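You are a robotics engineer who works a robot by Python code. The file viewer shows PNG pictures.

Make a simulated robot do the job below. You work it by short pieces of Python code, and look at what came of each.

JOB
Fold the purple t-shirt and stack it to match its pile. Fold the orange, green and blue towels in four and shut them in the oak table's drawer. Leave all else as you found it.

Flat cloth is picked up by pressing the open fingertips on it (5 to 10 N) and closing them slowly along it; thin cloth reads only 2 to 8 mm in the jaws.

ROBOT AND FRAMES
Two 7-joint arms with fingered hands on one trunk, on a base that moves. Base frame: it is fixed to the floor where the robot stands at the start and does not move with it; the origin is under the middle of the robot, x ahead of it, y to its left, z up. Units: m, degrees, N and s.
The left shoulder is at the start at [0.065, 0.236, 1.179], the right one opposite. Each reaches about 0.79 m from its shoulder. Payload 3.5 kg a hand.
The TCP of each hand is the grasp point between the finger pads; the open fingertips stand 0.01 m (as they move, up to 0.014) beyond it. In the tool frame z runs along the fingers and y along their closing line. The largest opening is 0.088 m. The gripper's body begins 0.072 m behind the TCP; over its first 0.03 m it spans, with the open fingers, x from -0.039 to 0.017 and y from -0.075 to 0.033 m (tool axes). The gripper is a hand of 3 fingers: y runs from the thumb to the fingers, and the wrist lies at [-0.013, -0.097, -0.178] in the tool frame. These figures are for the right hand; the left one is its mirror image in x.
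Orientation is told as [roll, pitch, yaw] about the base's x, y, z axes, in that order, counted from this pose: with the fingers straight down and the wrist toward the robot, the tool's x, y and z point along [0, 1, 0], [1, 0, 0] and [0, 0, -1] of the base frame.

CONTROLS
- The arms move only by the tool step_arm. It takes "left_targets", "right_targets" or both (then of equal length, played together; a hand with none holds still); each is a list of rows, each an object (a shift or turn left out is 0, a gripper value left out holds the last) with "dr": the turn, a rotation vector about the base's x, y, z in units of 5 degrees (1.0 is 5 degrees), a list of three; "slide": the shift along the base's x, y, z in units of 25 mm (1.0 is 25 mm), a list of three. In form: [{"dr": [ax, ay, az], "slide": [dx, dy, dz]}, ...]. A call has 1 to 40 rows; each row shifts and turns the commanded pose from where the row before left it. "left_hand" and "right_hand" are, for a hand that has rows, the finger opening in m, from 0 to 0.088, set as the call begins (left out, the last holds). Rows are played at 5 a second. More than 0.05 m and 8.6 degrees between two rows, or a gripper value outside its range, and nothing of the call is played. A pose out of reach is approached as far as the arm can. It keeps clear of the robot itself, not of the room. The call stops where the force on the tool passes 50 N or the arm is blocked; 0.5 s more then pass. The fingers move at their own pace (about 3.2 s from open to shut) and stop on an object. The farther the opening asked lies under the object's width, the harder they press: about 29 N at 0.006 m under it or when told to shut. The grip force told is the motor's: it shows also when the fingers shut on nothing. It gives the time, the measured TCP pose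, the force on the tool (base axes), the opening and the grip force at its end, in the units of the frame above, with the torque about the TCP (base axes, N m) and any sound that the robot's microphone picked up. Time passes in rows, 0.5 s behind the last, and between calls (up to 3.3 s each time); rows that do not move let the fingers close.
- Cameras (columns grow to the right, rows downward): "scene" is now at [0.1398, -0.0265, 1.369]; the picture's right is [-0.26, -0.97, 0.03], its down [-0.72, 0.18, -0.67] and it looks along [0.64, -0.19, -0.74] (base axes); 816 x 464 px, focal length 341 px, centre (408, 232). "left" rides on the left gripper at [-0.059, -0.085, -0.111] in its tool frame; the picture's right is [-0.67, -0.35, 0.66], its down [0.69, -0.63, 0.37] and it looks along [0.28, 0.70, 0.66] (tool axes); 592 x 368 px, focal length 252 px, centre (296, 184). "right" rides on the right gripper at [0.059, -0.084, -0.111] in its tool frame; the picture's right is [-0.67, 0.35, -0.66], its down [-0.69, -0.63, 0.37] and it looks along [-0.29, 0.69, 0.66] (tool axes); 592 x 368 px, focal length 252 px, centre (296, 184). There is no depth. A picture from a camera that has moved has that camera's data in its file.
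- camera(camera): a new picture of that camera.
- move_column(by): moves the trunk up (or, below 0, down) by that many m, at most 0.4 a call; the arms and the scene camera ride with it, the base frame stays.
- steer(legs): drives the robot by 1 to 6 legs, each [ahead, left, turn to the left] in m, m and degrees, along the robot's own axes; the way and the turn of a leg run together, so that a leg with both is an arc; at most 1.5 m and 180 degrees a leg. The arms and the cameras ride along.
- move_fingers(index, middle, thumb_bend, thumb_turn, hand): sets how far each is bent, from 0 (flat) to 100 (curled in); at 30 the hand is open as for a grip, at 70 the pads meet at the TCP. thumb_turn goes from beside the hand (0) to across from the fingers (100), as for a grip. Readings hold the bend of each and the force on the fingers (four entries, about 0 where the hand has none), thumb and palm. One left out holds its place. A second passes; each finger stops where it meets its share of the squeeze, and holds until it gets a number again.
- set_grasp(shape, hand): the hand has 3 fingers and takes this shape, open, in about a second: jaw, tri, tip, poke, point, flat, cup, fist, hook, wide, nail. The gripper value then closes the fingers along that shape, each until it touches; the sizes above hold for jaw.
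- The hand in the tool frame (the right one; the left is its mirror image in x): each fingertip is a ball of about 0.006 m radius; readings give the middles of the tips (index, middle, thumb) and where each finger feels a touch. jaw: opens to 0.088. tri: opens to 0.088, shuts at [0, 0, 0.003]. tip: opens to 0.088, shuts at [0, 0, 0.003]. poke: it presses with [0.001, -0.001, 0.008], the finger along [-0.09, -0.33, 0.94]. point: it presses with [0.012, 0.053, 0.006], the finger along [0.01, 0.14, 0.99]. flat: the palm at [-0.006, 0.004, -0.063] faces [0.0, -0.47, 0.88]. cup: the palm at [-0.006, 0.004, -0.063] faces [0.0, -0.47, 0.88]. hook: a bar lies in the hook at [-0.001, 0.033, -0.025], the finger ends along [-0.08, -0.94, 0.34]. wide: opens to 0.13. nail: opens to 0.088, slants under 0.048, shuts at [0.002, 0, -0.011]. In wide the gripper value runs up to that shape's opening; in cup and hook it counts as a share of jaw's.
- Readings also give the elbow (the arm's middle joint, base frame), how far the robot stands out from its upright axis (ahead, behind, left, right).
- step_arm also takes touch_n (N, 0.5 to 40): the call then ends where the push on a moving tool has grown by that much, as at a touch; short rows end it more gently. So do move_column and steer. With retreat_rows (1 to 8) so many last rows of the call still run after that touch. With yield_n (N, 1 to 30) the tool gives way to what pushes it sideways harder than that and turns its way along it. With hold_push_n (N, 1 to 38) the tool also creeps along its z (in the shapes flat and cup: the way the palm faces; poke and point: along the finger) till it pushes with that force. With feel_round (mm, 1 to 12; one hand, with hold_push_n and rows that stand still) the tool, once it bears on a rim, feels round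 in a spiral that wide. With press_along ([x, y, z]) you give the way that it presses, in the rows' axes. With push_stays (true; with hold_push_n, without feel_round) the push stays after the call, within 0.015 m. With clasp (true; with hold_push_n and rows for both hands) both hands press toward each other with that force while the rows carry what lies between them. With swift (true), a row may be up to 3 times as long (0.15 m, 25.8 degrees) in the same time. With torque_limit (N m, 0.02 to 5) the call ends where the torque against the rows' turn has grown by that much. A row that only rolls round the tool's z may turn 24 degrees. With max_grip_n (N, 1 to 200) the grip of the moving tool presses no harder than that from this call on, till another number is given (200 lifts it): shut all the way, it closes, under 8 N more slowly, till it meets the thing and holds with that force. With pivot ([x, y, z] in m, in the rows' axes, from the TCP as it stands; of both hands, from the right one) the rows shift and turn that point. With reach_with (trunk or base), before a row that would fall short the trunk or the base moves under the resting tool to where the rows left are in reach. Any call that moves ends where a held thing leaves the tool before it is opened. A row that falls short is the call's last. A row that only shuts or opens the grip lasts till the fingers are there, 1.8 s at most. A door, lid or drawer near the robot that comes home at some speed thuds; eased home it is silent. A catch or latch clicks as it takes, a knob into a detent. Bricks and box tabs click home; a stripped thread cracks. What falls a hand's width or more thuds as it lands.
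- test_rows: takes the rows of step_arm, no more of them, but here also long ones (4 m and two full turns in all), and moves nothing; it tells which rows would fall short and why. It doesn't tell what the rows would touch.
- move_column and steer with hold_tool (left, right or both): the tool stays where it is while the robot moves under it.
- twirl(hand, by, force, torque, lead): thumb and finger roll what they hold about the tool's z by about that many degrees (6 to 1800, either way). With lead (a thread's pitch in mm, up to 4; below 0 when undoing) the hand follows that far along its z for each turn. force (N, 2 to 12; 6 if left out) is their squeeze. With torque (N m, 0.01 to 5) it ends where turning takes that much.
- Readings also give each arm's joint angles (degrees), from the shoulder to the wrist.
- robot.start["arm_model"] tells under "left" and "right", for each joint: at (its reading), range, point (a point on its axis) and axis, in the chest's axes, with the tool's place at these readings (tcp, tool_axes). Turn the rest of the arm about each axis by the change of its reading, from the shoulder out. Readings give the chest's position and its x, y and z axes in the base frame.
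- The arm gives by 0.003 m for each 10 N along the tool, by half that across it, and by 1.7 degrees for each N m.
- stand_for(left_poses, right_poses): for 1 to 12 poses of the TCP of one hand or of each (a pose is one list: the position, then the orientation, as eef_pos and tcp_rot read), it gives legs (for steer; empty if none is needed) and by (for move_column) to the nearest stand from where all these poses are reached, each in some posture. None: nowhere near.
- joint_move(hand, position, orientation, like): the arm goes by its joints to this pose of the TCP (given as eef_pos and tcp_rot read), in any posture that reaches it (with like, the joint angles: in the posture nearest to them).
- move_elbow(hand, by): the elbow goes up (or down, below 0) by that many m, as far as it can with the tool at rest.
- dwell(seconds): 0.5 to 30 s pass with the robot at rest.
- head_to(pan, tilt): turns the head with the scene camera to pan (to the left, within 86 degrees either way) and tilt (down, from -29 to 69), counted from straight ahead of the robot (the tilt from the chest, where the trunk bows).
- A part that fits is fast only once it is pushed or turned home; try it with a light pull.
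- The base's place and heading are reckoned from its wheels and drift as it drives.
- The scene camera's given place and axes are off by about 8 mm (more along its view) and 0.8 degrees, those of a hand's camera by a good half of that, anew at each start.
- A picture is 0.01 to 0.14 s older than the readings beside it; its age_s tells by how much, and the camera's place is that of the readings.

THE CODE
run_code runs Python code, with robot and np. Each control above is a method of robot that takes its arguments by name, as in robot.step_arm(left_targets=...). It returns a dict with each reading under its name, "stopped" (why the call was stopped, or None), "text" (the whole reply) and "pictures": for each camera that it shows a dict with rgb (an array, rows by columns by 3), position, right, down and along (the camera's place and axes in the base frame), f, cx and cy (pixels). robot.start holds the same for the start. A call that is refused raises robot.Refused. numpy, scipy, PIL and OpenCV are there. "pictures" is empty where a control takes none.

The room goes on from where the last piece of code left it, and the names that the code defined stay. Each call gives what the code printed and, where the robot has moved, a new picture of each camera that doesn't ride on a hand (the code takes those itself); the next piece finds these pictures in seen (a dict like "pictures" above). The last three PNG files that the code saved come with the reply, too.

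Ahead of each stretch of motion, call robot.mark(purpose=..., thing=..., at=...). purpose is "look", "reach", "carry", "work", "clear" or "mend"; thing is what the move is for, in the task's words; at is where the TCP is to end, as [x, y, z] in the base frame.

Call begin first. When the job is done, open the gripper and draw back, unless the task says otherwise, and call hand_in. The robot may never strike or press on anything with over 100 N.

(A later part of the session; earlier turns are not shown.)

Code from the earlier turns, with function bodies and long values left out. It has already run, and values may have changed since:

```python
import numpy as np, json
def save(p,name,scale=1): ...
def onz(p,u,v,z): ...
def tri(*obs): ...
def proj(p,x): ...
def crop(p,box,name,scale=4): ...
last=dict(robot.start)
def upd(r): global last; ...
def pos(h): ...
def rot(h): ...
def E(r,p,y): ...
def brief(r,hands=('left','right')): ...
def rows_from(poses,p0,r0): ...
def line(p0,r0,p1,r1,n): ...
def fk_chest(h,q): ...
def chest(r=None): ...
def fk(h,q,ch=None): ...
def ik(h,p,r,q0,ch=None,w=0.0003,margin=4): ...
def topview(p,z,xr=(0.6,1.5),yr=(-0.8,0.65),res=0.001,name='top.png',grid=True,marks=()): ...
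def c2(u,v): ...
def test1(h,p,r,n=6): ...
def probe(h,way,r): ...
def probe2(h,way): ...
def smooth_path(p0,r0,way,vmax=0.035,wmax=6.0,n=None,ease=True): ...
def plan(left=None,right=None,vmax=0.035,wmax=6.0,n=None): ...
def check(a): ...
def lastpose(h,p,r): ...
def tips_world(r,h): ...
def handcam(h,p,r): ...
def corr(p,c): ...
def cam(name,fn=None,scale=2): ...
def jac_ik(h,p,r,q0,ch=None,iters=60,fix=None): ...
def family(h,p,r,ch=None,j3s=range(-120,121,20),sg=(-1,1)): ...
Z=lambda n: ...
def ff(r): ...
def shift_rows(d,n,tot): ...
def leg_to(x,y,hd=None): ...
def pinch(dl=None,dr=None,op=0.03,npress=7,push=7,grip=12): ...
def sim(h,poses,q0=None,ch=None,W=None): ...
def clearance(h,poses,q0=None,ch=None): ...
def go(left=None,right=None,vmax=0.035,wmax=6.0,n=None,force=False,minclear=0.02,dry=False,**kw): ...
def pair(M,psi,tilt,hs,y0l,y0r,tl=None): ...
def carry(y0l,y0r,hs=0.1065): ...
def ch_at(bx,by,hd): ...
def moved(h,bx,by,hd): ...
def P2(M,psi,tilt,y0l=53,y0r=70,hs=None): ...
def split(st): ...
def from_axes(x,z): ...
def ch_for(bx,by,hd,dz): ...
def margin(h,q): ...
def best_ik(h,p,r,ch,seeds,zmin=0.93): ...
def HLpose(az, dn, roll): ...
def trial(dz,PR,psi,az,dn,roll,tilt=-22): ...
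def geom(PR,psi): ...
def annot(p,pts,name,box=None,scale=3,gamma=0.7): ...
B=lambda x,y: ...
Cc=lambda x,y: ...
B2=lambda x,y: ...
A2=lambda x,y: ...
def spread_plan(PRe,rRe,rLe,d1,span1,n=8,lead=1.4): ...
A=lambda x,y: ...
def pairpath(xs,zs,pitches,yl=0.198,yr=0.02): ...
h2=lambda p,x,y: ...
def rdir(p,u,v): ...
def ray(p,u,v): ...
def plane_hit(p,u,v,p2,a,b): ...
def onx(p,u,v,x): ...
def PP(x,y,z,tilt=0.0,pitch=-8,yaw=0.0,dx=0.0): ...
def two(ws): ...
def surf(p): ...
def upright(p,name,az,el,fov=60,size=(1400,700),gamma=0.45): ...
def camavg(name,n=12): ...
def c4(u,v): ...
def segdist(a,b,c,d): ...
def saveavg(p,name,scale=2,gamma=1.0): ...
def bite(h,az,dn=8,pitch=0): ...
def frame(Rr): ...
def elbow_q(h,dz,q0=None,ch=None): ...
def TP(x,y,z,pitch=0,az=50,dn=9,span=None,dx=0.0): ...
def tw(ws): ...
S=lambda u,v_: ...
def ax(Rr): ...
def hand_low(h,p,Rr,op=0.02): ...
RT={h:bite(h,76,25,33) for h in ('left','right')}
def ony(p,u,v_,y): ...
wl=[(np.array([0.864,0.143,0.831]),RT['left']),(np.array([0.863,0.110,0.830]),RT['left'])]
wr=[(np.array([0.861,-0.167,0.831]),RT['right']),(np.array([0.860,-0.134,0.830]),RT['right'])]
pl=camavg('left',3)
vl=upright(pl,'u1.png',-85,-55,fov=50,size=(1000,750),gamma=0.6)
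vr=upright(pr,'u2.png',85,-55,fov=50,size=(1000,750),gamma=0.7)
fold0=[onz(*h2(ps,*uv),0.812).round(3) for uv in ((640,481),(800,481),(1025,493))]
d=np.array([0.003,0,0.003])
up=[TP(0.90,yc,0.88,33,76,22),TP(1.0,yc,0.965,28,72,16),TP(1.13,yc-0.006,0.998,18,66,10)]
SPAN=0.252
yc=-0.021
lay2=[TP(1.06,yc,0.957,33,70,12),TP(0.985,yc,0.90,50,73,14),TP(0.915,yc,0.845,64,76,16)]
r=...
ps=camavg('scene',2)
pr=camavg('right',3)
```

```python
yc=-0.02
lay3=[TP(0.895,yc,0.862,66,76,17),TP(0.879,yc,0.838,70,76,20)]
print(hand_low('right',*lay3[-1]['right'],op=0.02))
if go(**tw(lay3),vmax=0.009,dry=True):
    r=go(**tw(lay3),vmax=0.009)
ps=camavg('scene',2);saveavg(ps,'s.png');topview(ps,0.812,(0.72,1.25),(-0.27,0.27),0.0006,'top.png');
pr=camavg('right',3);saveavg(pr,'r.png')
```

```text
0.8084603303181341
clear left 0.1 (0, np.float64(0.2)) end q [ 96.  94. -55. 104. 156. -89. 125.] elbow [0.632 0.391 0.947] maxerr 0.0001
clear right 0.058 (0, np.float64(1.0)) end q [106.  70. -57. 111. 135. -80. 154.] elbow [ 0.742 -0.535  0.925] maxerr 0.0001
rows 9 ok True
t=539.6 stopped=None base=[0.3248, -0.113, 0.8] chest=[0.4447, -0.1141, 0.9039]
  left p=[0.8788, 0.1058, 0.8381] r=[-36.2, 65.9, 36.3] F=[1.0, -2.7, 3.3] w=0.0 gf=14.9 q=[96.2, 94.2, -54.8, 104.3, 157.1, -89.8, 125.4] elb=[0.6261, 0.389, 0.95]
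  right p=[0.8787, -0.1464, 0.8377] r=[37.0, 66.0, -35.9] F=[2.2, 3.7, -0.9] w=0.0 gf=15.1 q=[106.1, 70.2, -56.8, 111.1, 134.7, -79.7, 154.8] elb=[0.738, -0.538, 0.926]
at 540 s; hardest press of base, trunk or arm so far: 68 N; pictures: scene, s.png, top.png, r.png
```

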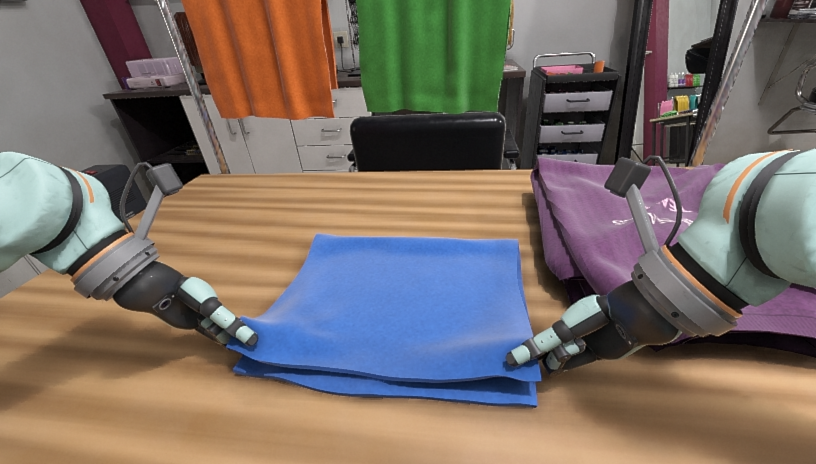

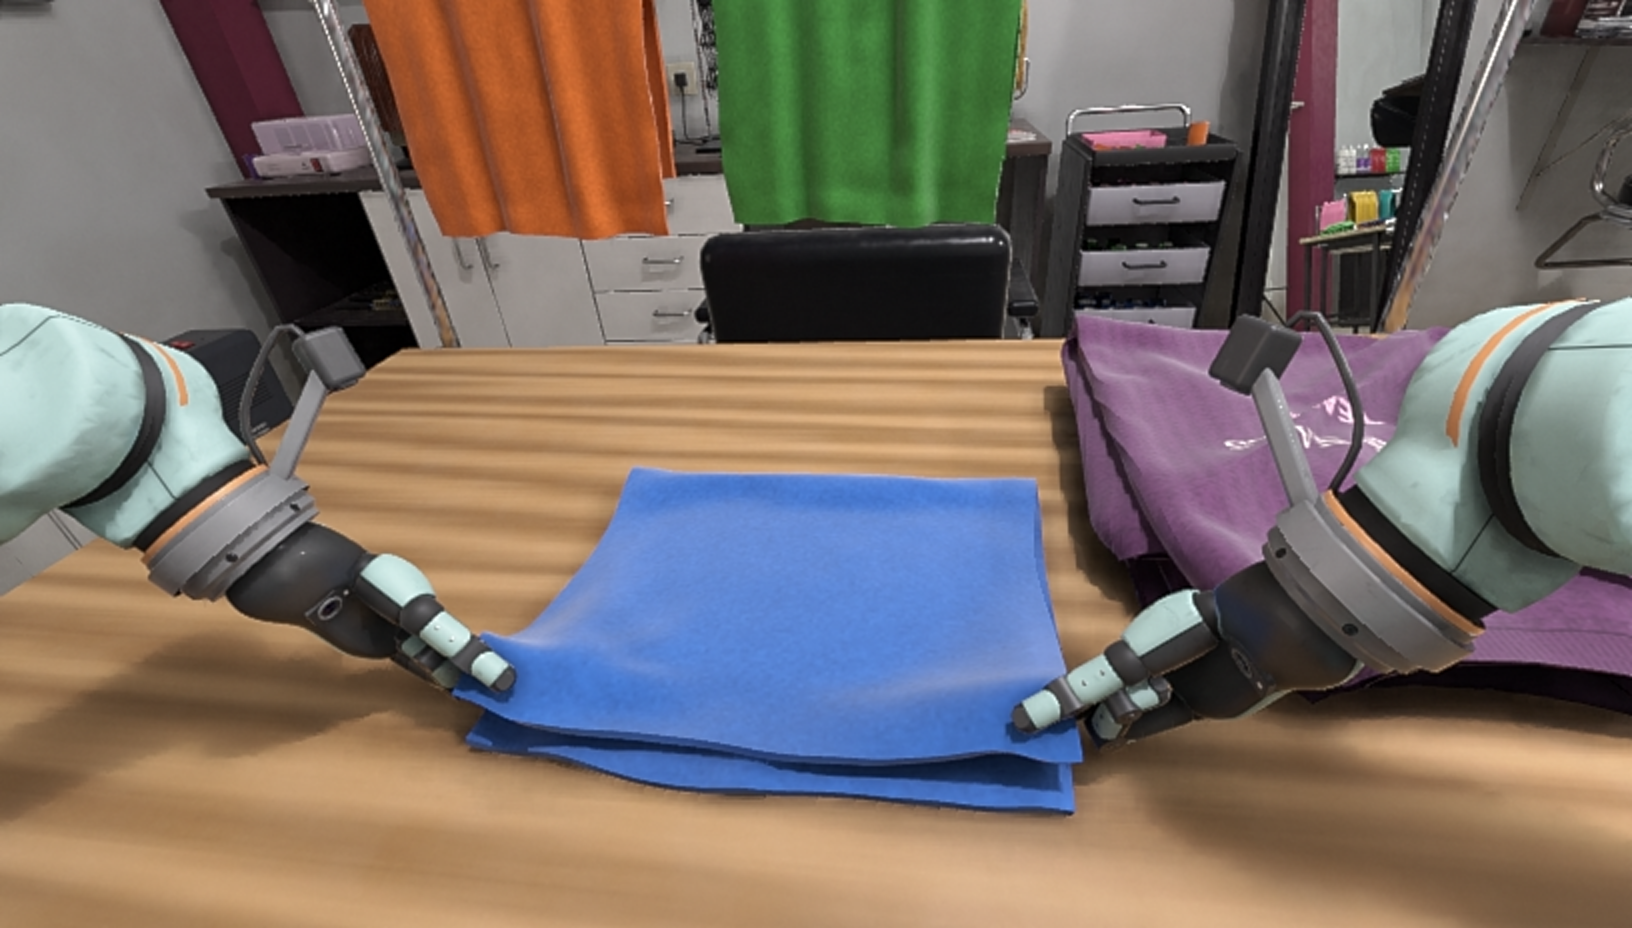

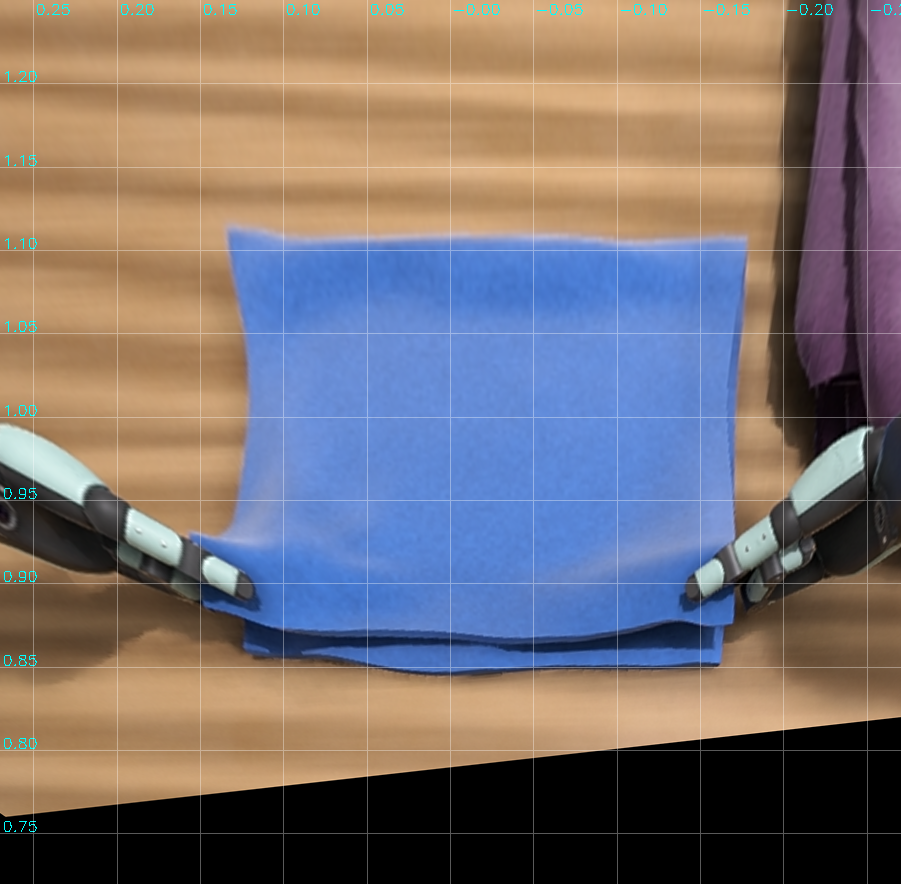

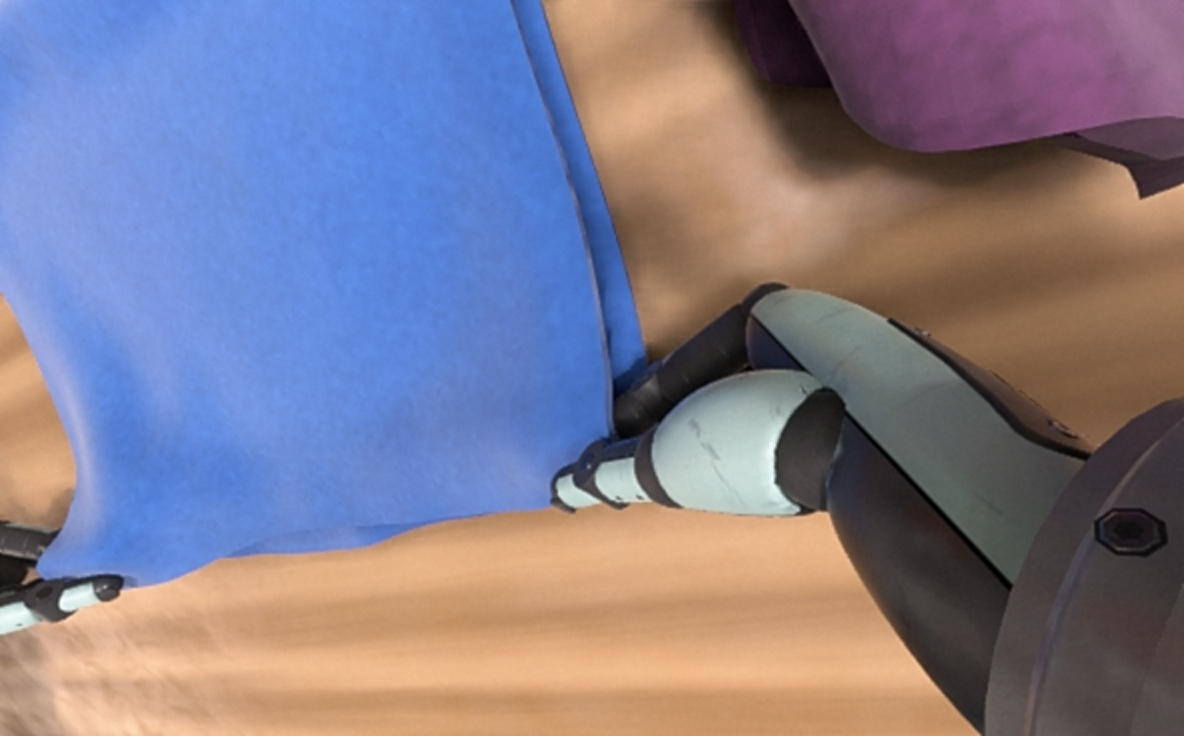

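```python
robot.mark(purpose='clear',thing='blue towel',at=[0.87,-0.19,0.86])
r=upd(robot.step_arm(left_targets=Z(2),right_targets=Z(2),left_hand=0.014,right_hand=0.014))
out=[TP(0.873,yc,0.842,70,76,20,span=SPAN+0.06),TP(0.868,yc,0.875,66,76,20,span=SPAN+0.10)]
r=go(**tw(out),vmax=0.014,left_hand=0.03,right_hand=0.03)
ps=camavg('scene',3);topview(ps,0.81,(0.78,1.18),(-0.22,0.2),0.0005,'top.png');
def FP(h,tilt=0,yaw=80,lean=0):
    s=1 if h=='right' else -1
    return E(0,-tilt,0)*E(0,-lean,s*yaw)
wl=[(np.array([0.93,0.17,0.91]),E(0,-8,25)),(np.array([1.02,0.15,0.905]),E(0,-10,-30)),(np.array([1.075,0.125,0.85]),FP('left',12)),(np.array([1.075,0.125,0.82]),FP('left',12))]
wr=[(np.array([0.87,-0.12,0.915]),E(0,-8,-25)),(np.array([0.88,0.02,0.905]),E(0,-5,30)),(np.array([0.888,0.125,0.85]),FP('right',0)),(np.array([0.888,0.125,0.82]),FP('right',0))]
arc=[(0.085,0.865),(0.02,0.915),(-0.05,0.915),(-0.115,0.87),(-0.143,0.832)]
for h,w,x,t in (('left',wl,1.075,12),('right',wr,0.888,0)):
    ww=w+[(np.array([x,y,z]),FP(h,t)) for y,z in arc]
    pz=smooth_path(pos(h),rot(h),ww,0.03,7);m,who,o=clearance(h,pz);print(h,round(m,3),who,len(pz))
    for (q,e,w_,err),(p,_) in list(zip(o,pz))[::4]+[(o[-1],pz[-1])]: print('  ',p.round(2),q.round(0),e.round(2),w_.round(2),round(err,4))
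```

```text
t=542.7 stopped=None base=[0.3248, -0.113, 0.8] chest=[0.4445, -0.1141, 0.9039]
  left p=[0.8674, 0.1559, 0.8749] r=[-41.9, 62.5, 31.4] F=[0.9, -0.5, 2.3] w=0.0303 gf=0.0 q=[95.3, 102.6, -52.0, 102.0, 164.0, -94.4, 119.1] elb=[0.587, 0.4, 0.969]
  right p=[0.8685, -0.1961, 0.875] r=[41.2, 62.4, -31.5] F=[2.0, 2.6, -1.6] w=0.0303 gf=0.2 q=[106.6, 80.1, -52.7, 113.9, 141.8, -83.5, 150.3] elb=[0.702, -0.572, 0.947]
left 0.002 (31, np.float64(0.0)) 47
   [0.87 0.16 0.88] [ 98. 101. -51. 103. 159. -98. 125.] [0.6  0.4  0.97] [0.85 0.29 1.03] 0.0
   [0.88 0.16 0.89] [ 111.   94.  -52.  107.  147. -119.  142.] [0.63 0.38 0.98] [0.84 0.22 1.08] 0.0
   [0.89 0.17 0.9 ] [ 119.   87.  -56.  112.  139. -135.  148.] [0.66 0.36 0.99] [0.83 0.16 1.09] 0.0
   [0.91 0.17 0.91] [ 116.   84.  -53.  116.  125. -139.  138.] [0.68 0.36 0.98] [0.82 0.13 1.08] 0.0
   [0.94 0.17 0.91] [ 102.   81.  -36.  116.  106. -125.  109.] [0.68 0.36 0.94] [0.82 0.14 1.07] 0.0
   [0.99 0.16 0.91] [  90.   74.  -21.  102.  101. -103.   63.] [0.7  0.35 0.89] [0.87 0.2  1.06] 0.0
   [1.03 0.14 0.9 ] [  94.   62.  -17.   80.  112. -104.   21.] [0.74 0.31 0.88] [0.94 0.23 1.06] 0.0
   [1.07 0.13 0.87] [ 104.   50.  -17.   54.  121. -117.  -16.] [0.78 0.25 0.89] [1.02 0.23 1.05] 0.0001
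   [1.08 0.12 0.83] [ 100.   47.  -17.   54.  118. -116.  -24.] [0.78 0.24 0.87] [1.03 0.21 1.  ] 0.0001
   [1.08 0.03 0.91] [ 115.   40.  -22.   47.  118. -118.  -15.] [0.8  0.18 0.93] [1.03 0.13 1.09] 0.0
   [ 1.08 -0.06  0.91] [ 120.   30.  -25.   43.  110. -110.  -14.] [0.8  0.13 0.94] [1.03 0.04 1.09] 0.0
   [ 1.08 -0.12  0.86] [ 116.   24.  -28.   44.  103. -100.  -16.] [0.8  0.1  0.91] [ 1.03 -0.03  1.03] 0.0
   [ 1.08 -0.14  0.83] [114.  21. -29.  44.  99. -96. -17.] [0.8  0.09 0.9 ] [ 1.03 -0.05  1.01] 0.0003
right -0.042 (45, np.float64(0.0)) 46
   [ 0.87 -0.2   0.88] [111.  79. -55. 113. 141. -90. 155.] [ 0.71 -0.56  0.96] [ 0.85 -0.32  1.04] 0.0
   [ 0.87 -0.19  0.89] [ 131.   68.  -68.  111.  142. -114.  171.] [ 0.74 -0.5   1.01] [ 0.83 -0.24  1.09] 0.0
   [ 0.87 -0.17  0.91] [ 150.   57.  -85.  108.  143. -125.  172.] [ 0.74 -0.43  1.08] [ 0.8  -0.15  1.1 ] 0.0
   [ 0.87 -0.14  0.91] [ 154.   47.  -87.  106.  140. -133.  169.] [ 0.74 -0.38  1.1 ] [ 0.77 -0.09  1.08] 0.0002
   [ 0.87 -0.09  0.91] [ 147.   42.  -78.  107.  127. -134.  157.] [ 0.77 -0.36  1.07] [ 0.75 -0.07  1.07] 0.0
   [ 0.88 -0.02  0.91] [ 129.   32.  -57.  101.  107. -127.  122.] [ 0.8  -0.33  0.98] [ 0.77 -0.06  1.07] 0.0
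   [0.88 0.06 0.9 ] [ 120.   18.  -43.   86.   96. -112.   76.] [ 0.8  -0.28  0.92] [ 0.82 -0.03  1.07] 0.0
   [0.89 0.12 0.87] [ 120.    5.  -36.   61.   98. -102.   29.] [ 0.78 -0.21  0.9 ] [0.88 0.02 1.04] 0.0002
   [0.89 0.1  0.85] [ 116.    7.  -35.   66.  100. -104.   27.] [ 0.79 -0.23  0.89] [0.88 0.   1.03] 0.0
   [0.89 0.01 0.92] [ 117.   20.  -32.   78.  116. -115.   36.] [ 0.81 -0.29  0.91] [ 0.88 -0.08  1.09] 0.0
   [ 0.89 -0.08  0.91] [ 109.   34.  -29.   92.  125. -119.   38.] [ 0.81 -0.37  0.89] [ 0.88 -0.17  1.08] 0.0
   [ 0.89 -0.13  0.85] [  96.   40.  -25.  102.  125. -118.   34.] [ 0.79 -0.43  0.83] [ 0.88 -0.23  1.02] 0.0
   [ 0.89 -0.14  0.83] [  93.   41.  -24.  104.  124. -118.   33.] [ 0.79 -0.44  0.82] [ 0.88 -0.24  1.01] 0.0
at 543 s; hardest press of base, trunk or arm so far: 68 N; pictures: scene, top.png
```

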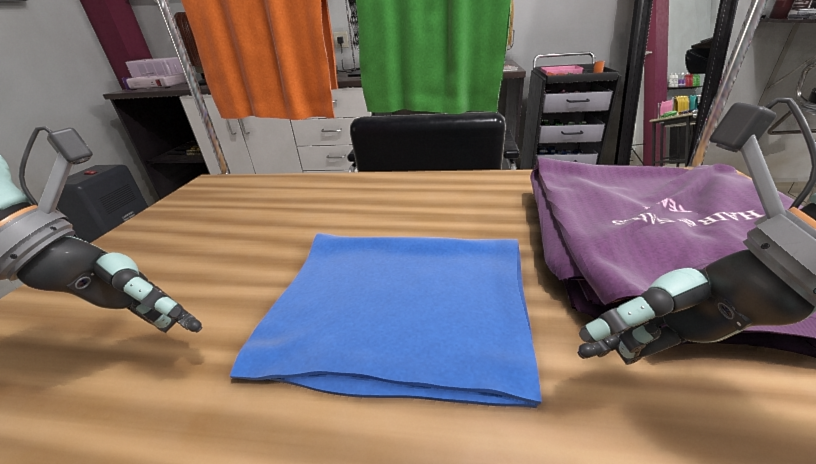

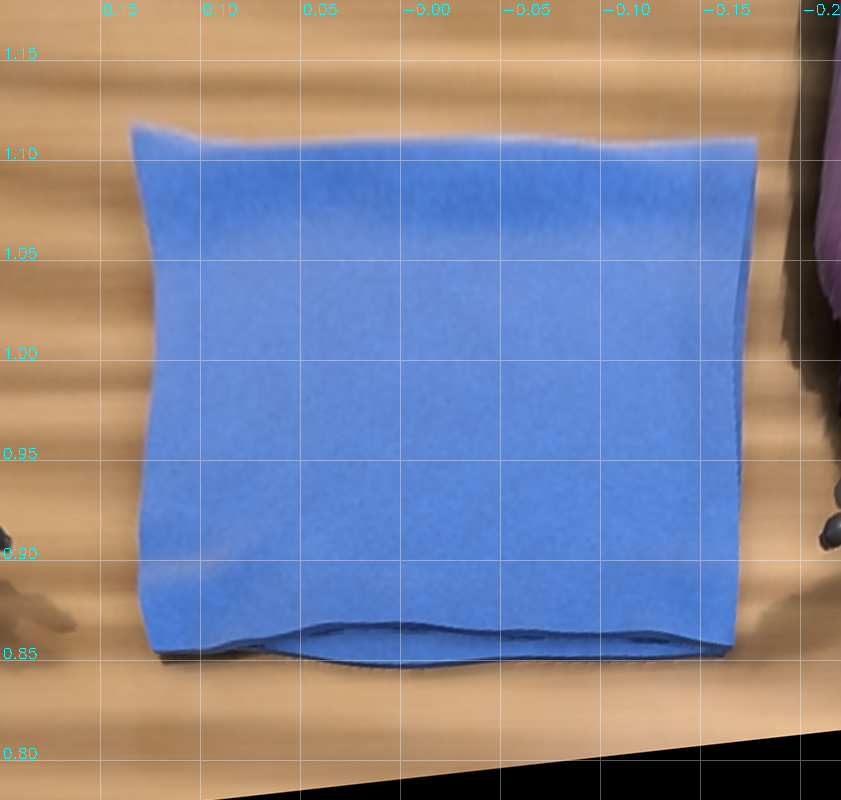

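```python
def posture(h,p,Rr,ez,q0,ch=None):
    o=sim(h,[(p,Rr)]*8,q0,ch);q=o[-1][0]
    q,e=elbow_q(h,ez-o[-1][1][2],q,ch);return q,e,o[-1][3]
def jpath(h,q1,n=9):
    q0=np.array(last[h+'_joint angles']);out=[]
    for s in np.linspace(0,1,n):
        pp,Rm,pts,_=fk(h,q0+(q1-q0)*s,None);out.append((pp,pts[3],pts[5]))
    return out
HOV={}
for h,x,t,ez,qs in (('left',1.075,12,1.03,[125,50,-60,54,130,-90,-10]),('right',0.888,0,1.06,[135,10,-70,61,110,-90,35])):
    p=np.array([x,0.125,0.875]);Rr=FP(h,t)
    q,e,err=posture(h,p,Rr,ez,qs);HOV[h]=(p,Rr,q);print(h,q.round(0),e.round(3),round(err,4))
    for a_ in jpath(h,q): print('    ',*[z.round(3) for z in a_])
    ww=[(np.array([x,0.125,0.815]),Rr)]+[(np.array([x,y,z]),Rr) for y,z in arc]
    pz=smooth_path(p,Rr,ww,0.03,7);m,who,o=clearance(h,pz,q);print('  fold',round(m,3),who)
    for (q_,e,w_,err),(p_,_) in list(zip(o,pz))[::3]+[(o[-1],pz[-1])]: print('     ',p_.round(2),q_.round(0),e.round(2),w_.round(2),round(err,4))
```

```text
left [132.  62. -94.  48. 164. -87. -48.] [0.753 0.261 1.   ] 0.0001
     [0.865 0.158 0.877] [0.59  0.403 0.968] [0.854 0.302 1.02 ]
     [0.887 0.156 0.876] [0.615 0.396 0.961] [0.883 0.306 1.013]
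     [0.909 0.153 0.872] [0.64  0.385 0.957] [0.911 0.304 1.006]
     [0.933 0.149 0.865] [0.665 0.371 0.956] [0.939 0.298 1.002]
     [0.958 0.145 0.858] [0.687 0.354 0.959] [0.964 0.288 1.001]
     [0.985 0.141 0.852] [0.708 0.334 0.966] [0.987 0.275 1.005]
     [1.014 0.138 0.851] [0.727 0.311 0.975] [1.006 0.259 1.013]
     [1.045 0.135 0.857] [0.742 0.287 0.987] [1.022 0.242 1.028]
     [1.077 0.131 0.872] [0.753 0.261 1.   ] [1.034 0.223 1.048]
  fold 0.112 (2, np.float64(0.0))
      [1.08 0.12 0.85] [129.  63. -93.  52. 164. -82. -50.] [0.75 0.27 0.99] [1.03 0.22 1.02] 0.0
      [1.08 0.12 0.82] [127.  64. -93.  55. 162. -78. -52.] [0.75 0.27 0.98] [1.03 0.22 1.  ] 0.0001
      [1.08 0.06 0.89] [135.  57. -94.  50. 163. -83. -42.] [0.76 0.23 1.01] [1.03 0.16 1.07] 0.0
      [ 1.08 -0.02  0.92] [139.  48. -95.  46. 162. -81. -36.] [0.77 0.18 1.03] [1.03 0.08 1.09] 0.0
      [ 1.08 -0.09  0.9 ] [139.  39. -96.  44. 159. -75. -34.] [0.78 0.14 1.02] [1.03 0.01 1.07] 0.0
      [ 1.08 -0.13  0.85] [136.  33. -97.  45. 156. -67. -35.] [0.79 0.12 1.  ] [ 1.03 -0.04  1.02] 0.0
      [ 1.08 -0.14  0.83] [135.  32. -98.  45. 155. -64. -35.] [0.79 0.11 0.99] [ 1.03 -0.05  1.  ] 0.0002
right [ 153.   16. -103.   56.  160.  -58.   -4.] [ 0.746 -0.225  1.058] 0.0
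     [ 0.867 -0.194  0.878] [ 0.706 -0.569  0.948] [ 0.857 -0.336  1.022]
     [ 0.871 -0.149  0.886] [ 0.738 -0.536  0.951] [ 0.886 -0.3    1.021]
     [ 0.872 -0.105  0.89 ] [ 0.763 -0.497  0.961] [ 0.907 -0.256  1.02 ]
     [ 0.872 -0.061  0.89 ] [ 0.782 -0.454  0.975] [ 0.921 -0.207  1.021]
     [ 0.871 -0.019  0.886] [ 0.792 -0.409  0.992] [ 0.927 -0.157  1.023]
     [0.871 0.021 0.88 ] [ 0.793 -0.361  1.01 ] [ 0.926 -0.107  1.027]
     [0.873 0.057 0.873] [ 0.785 -0.314  1.029] [ 0.918 -0.059  1.033]
     [0.879 0.092 0.871] [ 0.769 -0.268  1.045] [ 0.904 -0.014  1.042]
     [0.888 0.125 0.875] [ 0.746 -0.225  1.058] [0.884 0.027 1.053]
  fold 0.078 (16, np.float64(1.0))
      [0.89 0.12 0.85] [ 152.   16. -105.   59.  158.  -53.   -5.] [ 0.75 -0.23  1.05] [0.88 0.03 1.03] 0.0
      [0.89 0.12 0.82] [ 150.   17. -106.   64.  156.  -48.   -5.] [ 0.76 -0.23  1.05] [0.88 0.02 1.  ] 0.0002
      [0.89 0.06 0.89] [ 156.   30. -105.   72.  159.  -55.   -4.] [ 0.75 -0.29  1.09] [ 0.88 -0.04  1.07] 0.0
      [ 0.89 -0.02  0.92] [ 158.   43. -105.   84.  159.  -57.   -6.] [ 0.74 -0.36  1.1 ] [ 0.88 -0.11  1.09] 0.0
      [ 0.89 -0.09  0.9 ] [ 156.   56. -107.   95.  156.  -55.  -10.] [ 0.73 -0.43  1.1 ] [ 0.88 -0.19  1.07] 0.0
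      [ 0.89 -0.13  0.85] [ 152.   63. -110.  104.  150.  -49.  -14.] [ 0.73 -0.47  1.07] [ 0.88 -0.23  1.02] 0.0
      [ 0.89 -0.14  0.83] [ 151.   65. -111.  105.  149.  -48.  -15.] [ 0.73 -0.48  1.07] [ 0.88 -0.24  1.01] 0.0
at 543 s; hardest press of base, trunk or arm so far: 68 N; pictures: none, as the robot has not moved
```

```python
def jm(h,p,Rr,q):
    r=upd(robot.joint_move(hand=h,position=[float(v) for v in p],orientation=[float(v) for v in Rr.as_euler('xyz',degrees=True)],like=[float(v) for v in q]));brief(r,[h]);return r
robot.mark(purpose='reach',thing='blue towel',at=[1.075,0.125,0.88])
for h,x,t,ez,qs in (('left',1.075,12,0.985,[125,50,-60,54,130,-90,-10]),('right',0.888,0,1.035,[135,10,-70,61,110,-90,35])):
    p=np.array([x,0.128,0.88]);Rr=FP(h,t)
    q,e,err=posture(h,p,Rr,ez,qs);print(h,q.round(0),e.round(3),min(a_[0][2] for a_ in jpath(h,q)),min(a_[1][2] for a_ in jpath(h,q)))
    jm(h,p,Rr,q)
for h in ('left','right'): r=upd(robot.set_grasp(shape='jaw',hand=h))
pr=camavg('right',3);pl=camavg('left',3);saveavg(pr,'r.png');saveavg(pl,'l.png')
```

```text
left [126.  62. -79.  47. 157. -93. -42.] [0.757 0.263 0.984] 0.8663680445950711 0.953764758265283
t=545.9 stopped=None base=[0.3248, -0.1131, 0.8] chest=[0.4456, -0.1145, 0.9031]
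  left p=[1.075, 0.1282, 0.8798] r=[11.9, -2.3, -80.4] F=[-3.4, -1.4, 0.0] w=0.0303 gf=0.1 q=[124.0, 62.2, -72.6, 48.2, 154.0, -94.8, -40.3] elb=[0.754, 0.265, 0.978]
right [147.  16. -89.  55. 145. -65.   5.] [ 0.761 -0.228  1.033] 0.8785436107851403 0.9471222355373348
t=549.2 stopped=None base=[0.3248, -0.113, 0.8] chest=[0.4451, -0.1131, 0.9044]
  right p=[0.8883, 0.128, 0.8804] r=[0.1, -0.1, 80.1] F=[0.8, -0.1, 0.0] w=0.0303 gf=0.0 q=[144.5, 15.6, -83.9, 54.6, 140.2, -68.3, 8.1] elb=[0.761, -0.232, 1.026]
at 551 s; hardest press of base, trunk or arm so far: 68 N; pictures: scene, r.png, l.png
```

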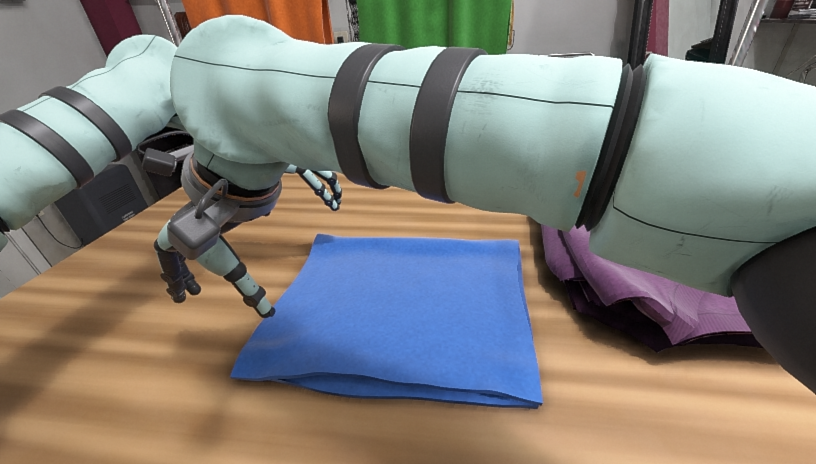

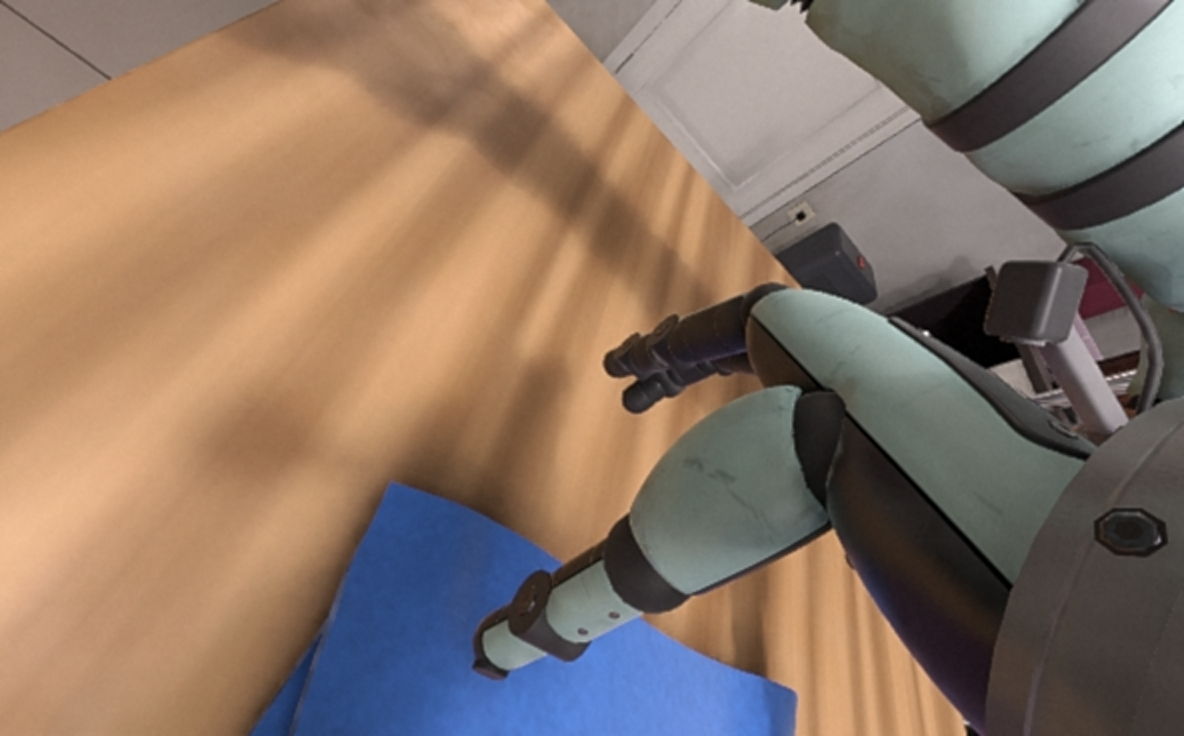

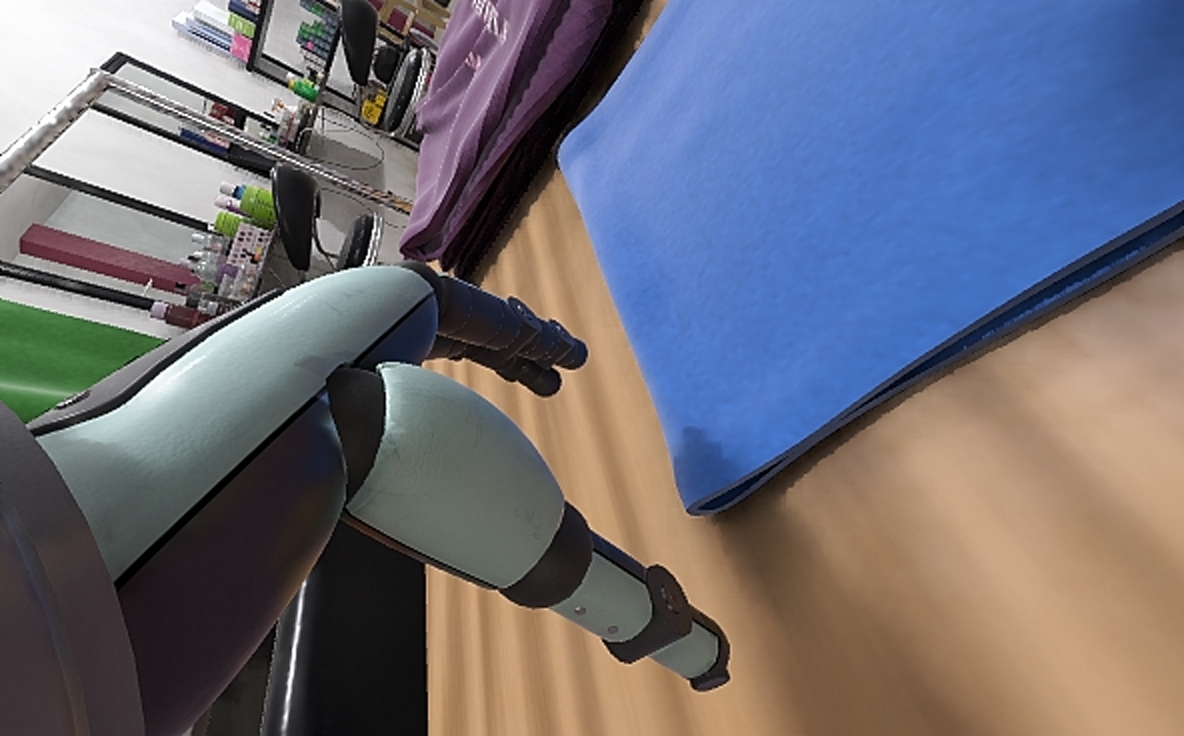

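```python
ps=cam('scene')
FL=tri(h2(pl,690,512),(ps,316,235.5));NL=tri(h2(pr,392,483),(ps,231,376));print(FL,NL)
print([onz(*h2(pl,*uv),0.806).round(3) for uv in ((715,515),(790,465),(860,420),(1000,345))],[onz(*h2(pr,*uv),0.81).round(3) for uv in ((470,508),(555,555),(700,655))])
RL=FP('left',12,80,7);RR=FP('right',0,80,-7)
pL=np.array([1.072,0.120+0.003,0.822]);pR=np.array([0.886,0.130+0.002,0.822])
robot.mark(purpose='reach',thing='blue towel',at=list(map(float,pR)))
r=go(left=[(pL,RL)],right=[(pR,RR)],n=7,left_hand=0.055,right_hand=0.055)
print(tips_world(last,'left').round(3),tips_world(last,'right').round(3))
pr=camavg('right',3);pl=camavg('left',3);saveavg(pr,'r.png');saveavg(pl,'l.png')
```

```text
(array([1.0968, 0.1267, 0.8207]), [0.001, 0.001]) (array([0.8557, 0.125 , 0.8096]), [0.0008, 0.0008])
[array([1.098, 0.126, 0.806]), array([1.06 , 0.126, 0.806]), array([1.031, 0.127, 0.806]), array([0.988, 0.131, 0.806])] [array([0.887, 0.131, 0.81 ]), array([0.931, 0.131, 0.81 ]), array([1.03 , 0.122, 0.81 ])]
right hand would fall short: row 5, 6, 7 (row 5: the arm would meet the robot's body; short by 0.009 m and 1.0 degrees; no clear posture reaches the last pose from here; it does with the base 0.1 m ahead and 0.0 to the left; it does with the tool turned by [12.0, 9.0, -1.0] degrees about the base axes; with reach_with the robot looks for a place from which the rows are in reach)
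left fingertips at the last pose, as now bent (base frame): [[1.075, 0.073, 0.827], [1.09, 0.074, 0.829], [1.065, 0.171, 0.814]]
right fingertips at the last pose, as now bent (base frame): [[0.89, 0.18, 0.814], [0.903, 0.176, 0.813], [0.877, 0.083, 0.827]]
Traceback (most recent call last):
  File "code202", line 8, in <module>
    r=go(left=[(pL,RL)],right=[(pR,RR)],n=7,left_hand=0.055,right_hand=0.055)
  File "code55", line 26, in go
    if not ok and not force: raise RuntimeError('not in reach or not clear')
                             ^^^^^^^^^^^^^^^^^^^^^^^^^^^^^^^^^^^^^^^^^^^^^^^
RuntimeError: not in reach or not clear
at 551 s; hardest press of base, trunk or arm so far: 68 N; pictures: scene
```

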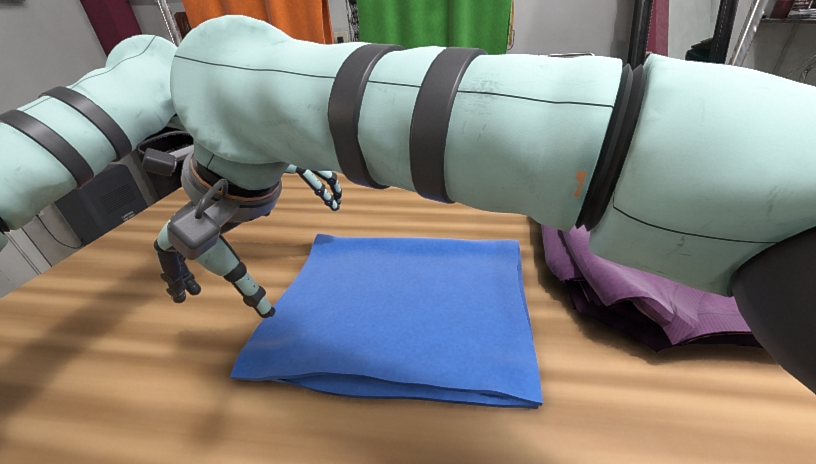

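```python
def trial(h,way,vmax=0.03,wmax=6):
    pz=smooth_path(pos(h),rot(h),way,vmax,wmax)
    t=robot.test_rows(**{h+'_targets':rows_from(pz,pos(h),rot(h))})['text']
    return t.split('\n')[0][:230]
for tilt,yaw,lean in ((0,80,-7),(-8,80,-7),(-12,80,-7),(0,95,-7),(-8,95,-7),(0,80,-3),(0,80,0),(8,80,-7),(0,65,-7)):
    print(tilt,yaw,lean,trial('right',[(pR,FP('right',tilt,yaw,lean)),(pR+[0,-0.025,-0.008],FP('right',tilt,yaw,lean))]))
```

```text
0 80 -7 right hand would fall short: row 2, 3 (row 2: the arm would meet the robot's body; short by 0.01 m and 1.0 degrees; another posture of the arm reaches the last pose; with reach_with the robot looks for a place from which the rows 
-8 80 -7 right hand would fall short: row 2, 3 (row 2: the arm would meet the robot's body; short by 0.02 m and 4.0 degrees; another posture of the arm reaches the last pose; with reach_with the robot looks for a place from which the rows 
-12 80 -7 right hand would fall short: row 1, 2, 3 (row 1: the arm would meet the robot's body; short by 0.004 m and 1.0 degrees; no clear posture reaches the last pose from here; it does with the base 0.1 m ahead and 0.0 to the left; it do
0 95 -7 right hand would fall short: row 2, 3, 4 (row 2: the arm would meet the robot's body; short by 0.013 m and 4.0 degrees; another posture of the arm reaches the last pose; with reach_with the robot looks for a place from which the r
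-8 95 -7 right hand would fall short: row 2, 3, 4 (row 2: the arm would meet the robot's body; short by 0.015 m and 6.0 degrees; no clear posture reaches the last pose from here; it does with the base 0.1 m ahead and 0.0 to the left; it do
0 80 -3 every row is in reach
0 80 0 every row is in reach
8 80 -7 every row is in reach
0 65 -7 right hand would fall short: row 4 (row 4: the arm would meet the robot's body; short by 0.011 m and 2.0 degrees; another posture of the arm reaches the last pose; with reach_with the robot looks for a place from which the rows ar
at 551 s; hardest press of base, trunk or arm so far: 68 N; pictures: scene
```

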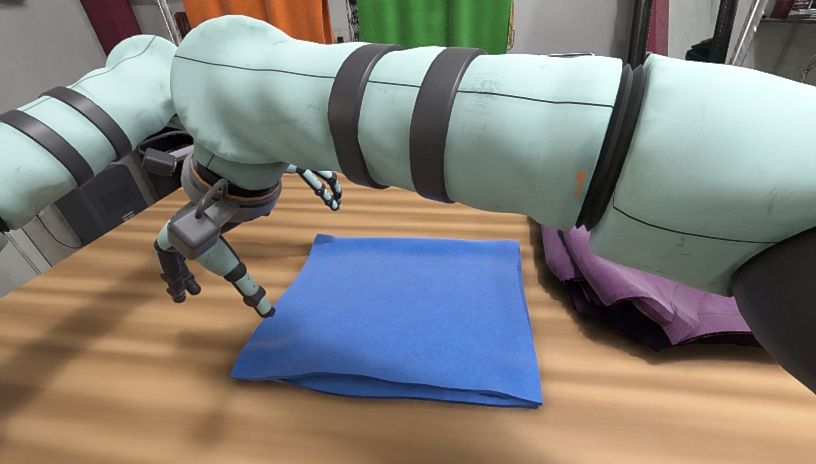

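```python
RR=FP('right',9,80,-7)
r=go(left=[(pL,RL)],right=[(pR,RR)],n=7,left_hand=0.055,right_hand=0.055)
print(tips_world(last,'left').round(3),tips_world(last,'right').round(3))
pr=camavg('right',3);pl=camavg('left',3);saveavg(pr,'r.png');saveavg(pl,'l.png')
```

```text
t=553.7 stopped=None base=[0.3248, -0.113, 0.8] chest=[0.4454, -0.1129, 0.9039]
  left p=[1.0724, 0.1218, 0.8226] r=[11.8, -8.5, -81.7] F=[0.8, -0.2, 2.1] w=0.0551 gf=0.1 q=[108.3, 63.3, -56.4, 56.1, 146.8, -88.5, -43.2] elb=[0.75, 0.288, 0.9229]
  right p=[0.8863, 0.1316, 0.8222] r=[-9.0, 5.7, 78.8] F=[0.5, 0.8, 1.2] w=0.0551 gf=0.1 q=[145.5, 12.4, -91.7, 60.1, 129.7, -62.7, 13.3] elb=[0.756, -0.216, 1.022]
[[1.073 0.088 0.824]
 [1.086 0.091 0.827]
 [1.068 0.154 0.814]] [[0.889 0.164 0.815]
 [0.903 0.163 0.818]
 [0.881 0.098 0.823]]
at 554 s; hardest press of base, trunk or arm so far: 68 N; pictures: scene, r.png, l.png
```

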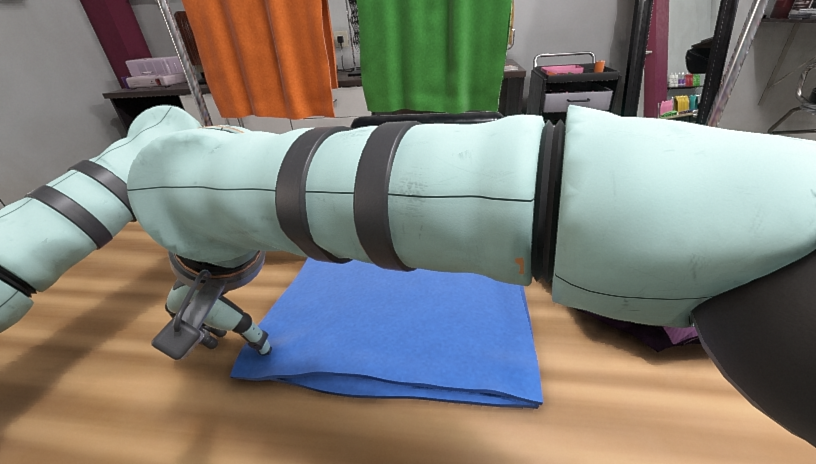

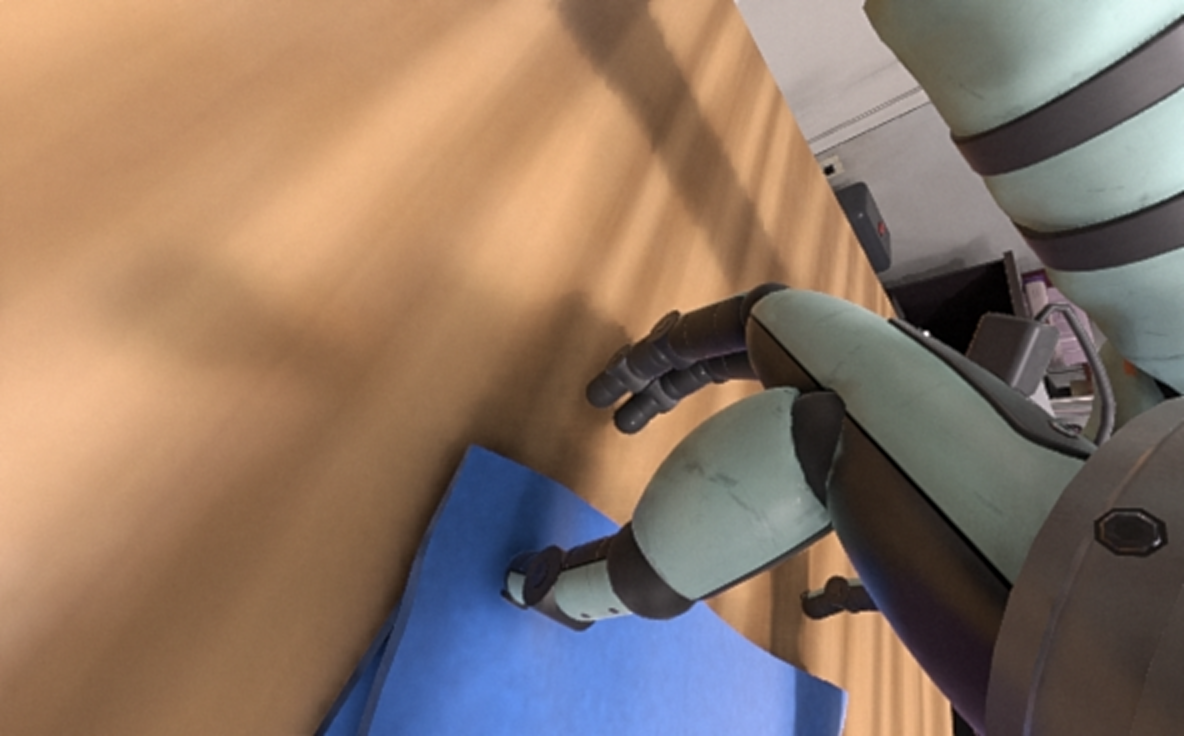

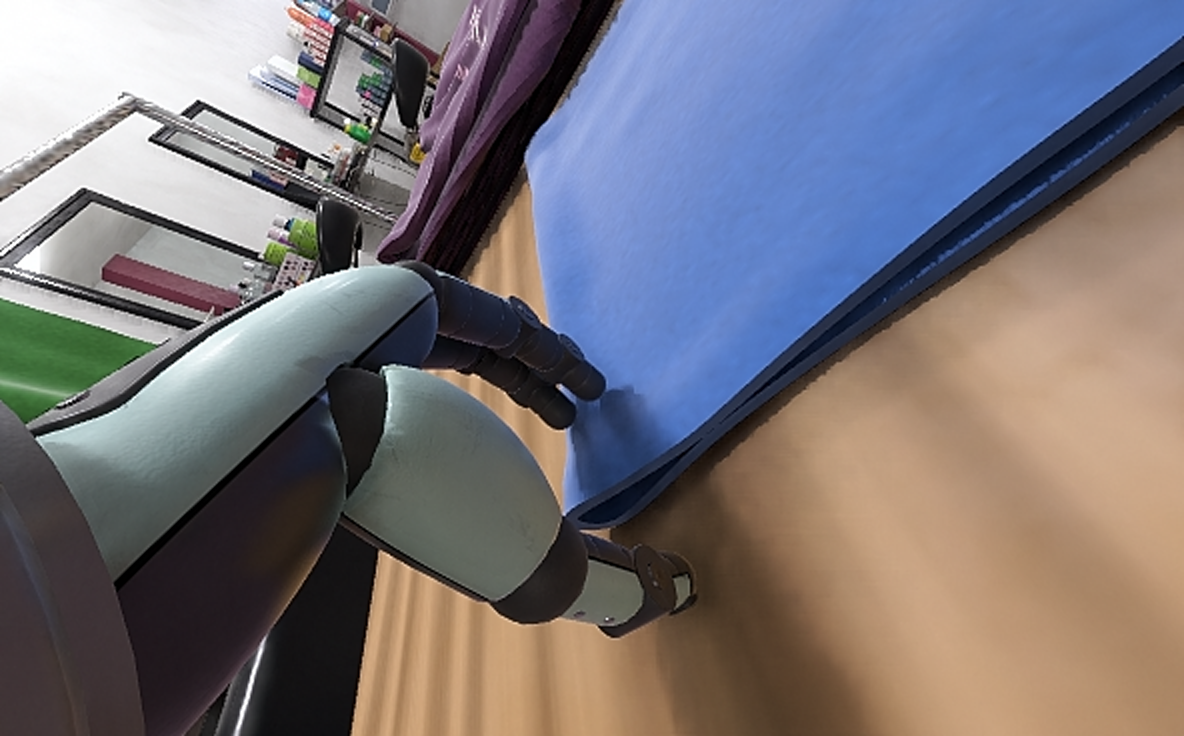

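```python
r=pinch(dl=np.array([0.001,-0.022,0]),dr=np.array([-0.004,-0.025,0]),op=0.055,npress=7,push=7,grip=16)
pr=camavg('right',3);pl=camavg('left',3)
annot(pr,[],'r.png',box=(130,130,450,368),scale=3,gamma=0.7);annot(pl,[],'l.png',box=(200,110,520,348),scale=3,gamma=0.6)
```

```text
t=555.6 stopped=None base=[0.3248, -0.113, 0.8] chest=[0.4444, -0.1131, 0.9042]
  left p=[1.0739, 0.1208, 0.8147] r=[11.9, -8.3, -81.7] F=[-2.1, -1.4, 4.8] w=0.0551 gf=0.0 q=[107.5, 62.6, -56.3, 55.7, 146.1, -87.9, -44.0] elb=[0.751, 0.286, 0.919]
  right p=[0.8867, 0.1301, 0.8145] r=[-9.0, 5.7, 78.8] F=[0.6, 1.1, 2.4] w=0.0551 gf=0.1 q=[144.7, 12.5, -92.0, 60.8, 128.7, -61.7, 13.4] elb=[0.758, -0.217, 1.018]
t=557.1 stopped=None base=[0.3248, -0.113, 0.8] chest=[0.4436, -0.1135, 0.9043]
  left p=[1.0737, 0.1204, 0.8148] r=[11.9, -8.1, -81.7] F=[-1.3, -0.7, 8.3] w=0.0566 gf=0.0 q=[107.6, 62.4, -56.4, 55.4, 145.9, -88.0, -44.1] elb=[0.752, 0.286, 0.919]
  right p=[0.8864, 0.1303, 0.8139] r=[-9.0, 5.4, 78.8] F=[0.4, 0.8, 7.0] w=0.0536 gf=0.0 q=[144.5, 12.6, -92.0, 60.9, 128.3, -61.3, 13.3] elb=[0.758, -0.218, 1.017]
t=560.2 stopped=None base=[0.3248, -0.1131, 0.8] chest=[0.4433, -0.1136, 0.9043]
  left p=[1.0747, 0.098, 0.8142] r=[11.9, -8.7, -81.7] F=[-2.6, 1.2, 6.8] w=0.0 gf=16.1 q=[107.7, 61.0, -56.3, 57.2, 144.0, -85.4, -42.5] elb=[0.756, 0.279, 0.917]
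  right p=[0.8834, 0.1051, 0.8137] r=[-9.2, 5.7, 78.7] F=[0.6, 4.2, 8.1] w=0.0 gf=16.2 q=[144.7, 18.1, -92.8, 69.3, 126.1, -59.6, 15.9] elb=[0.766, -0.245, 1.027]
   tips left [[-0.0059, 0.0036, 0.0028], [0.0097, 0.0017, 0.004], [-0.0005, -0.0094, 0.0023]]
   tips right [[0.0071, 0.0027, 0.004], [-0.0085, 0.0031, 0.0062], [-0.0022, -0.0108, 0.0027]]
at 561 s; hardest press of base, trunk or arm so far: 68 N; pictures: scene, r.png, l.png
```

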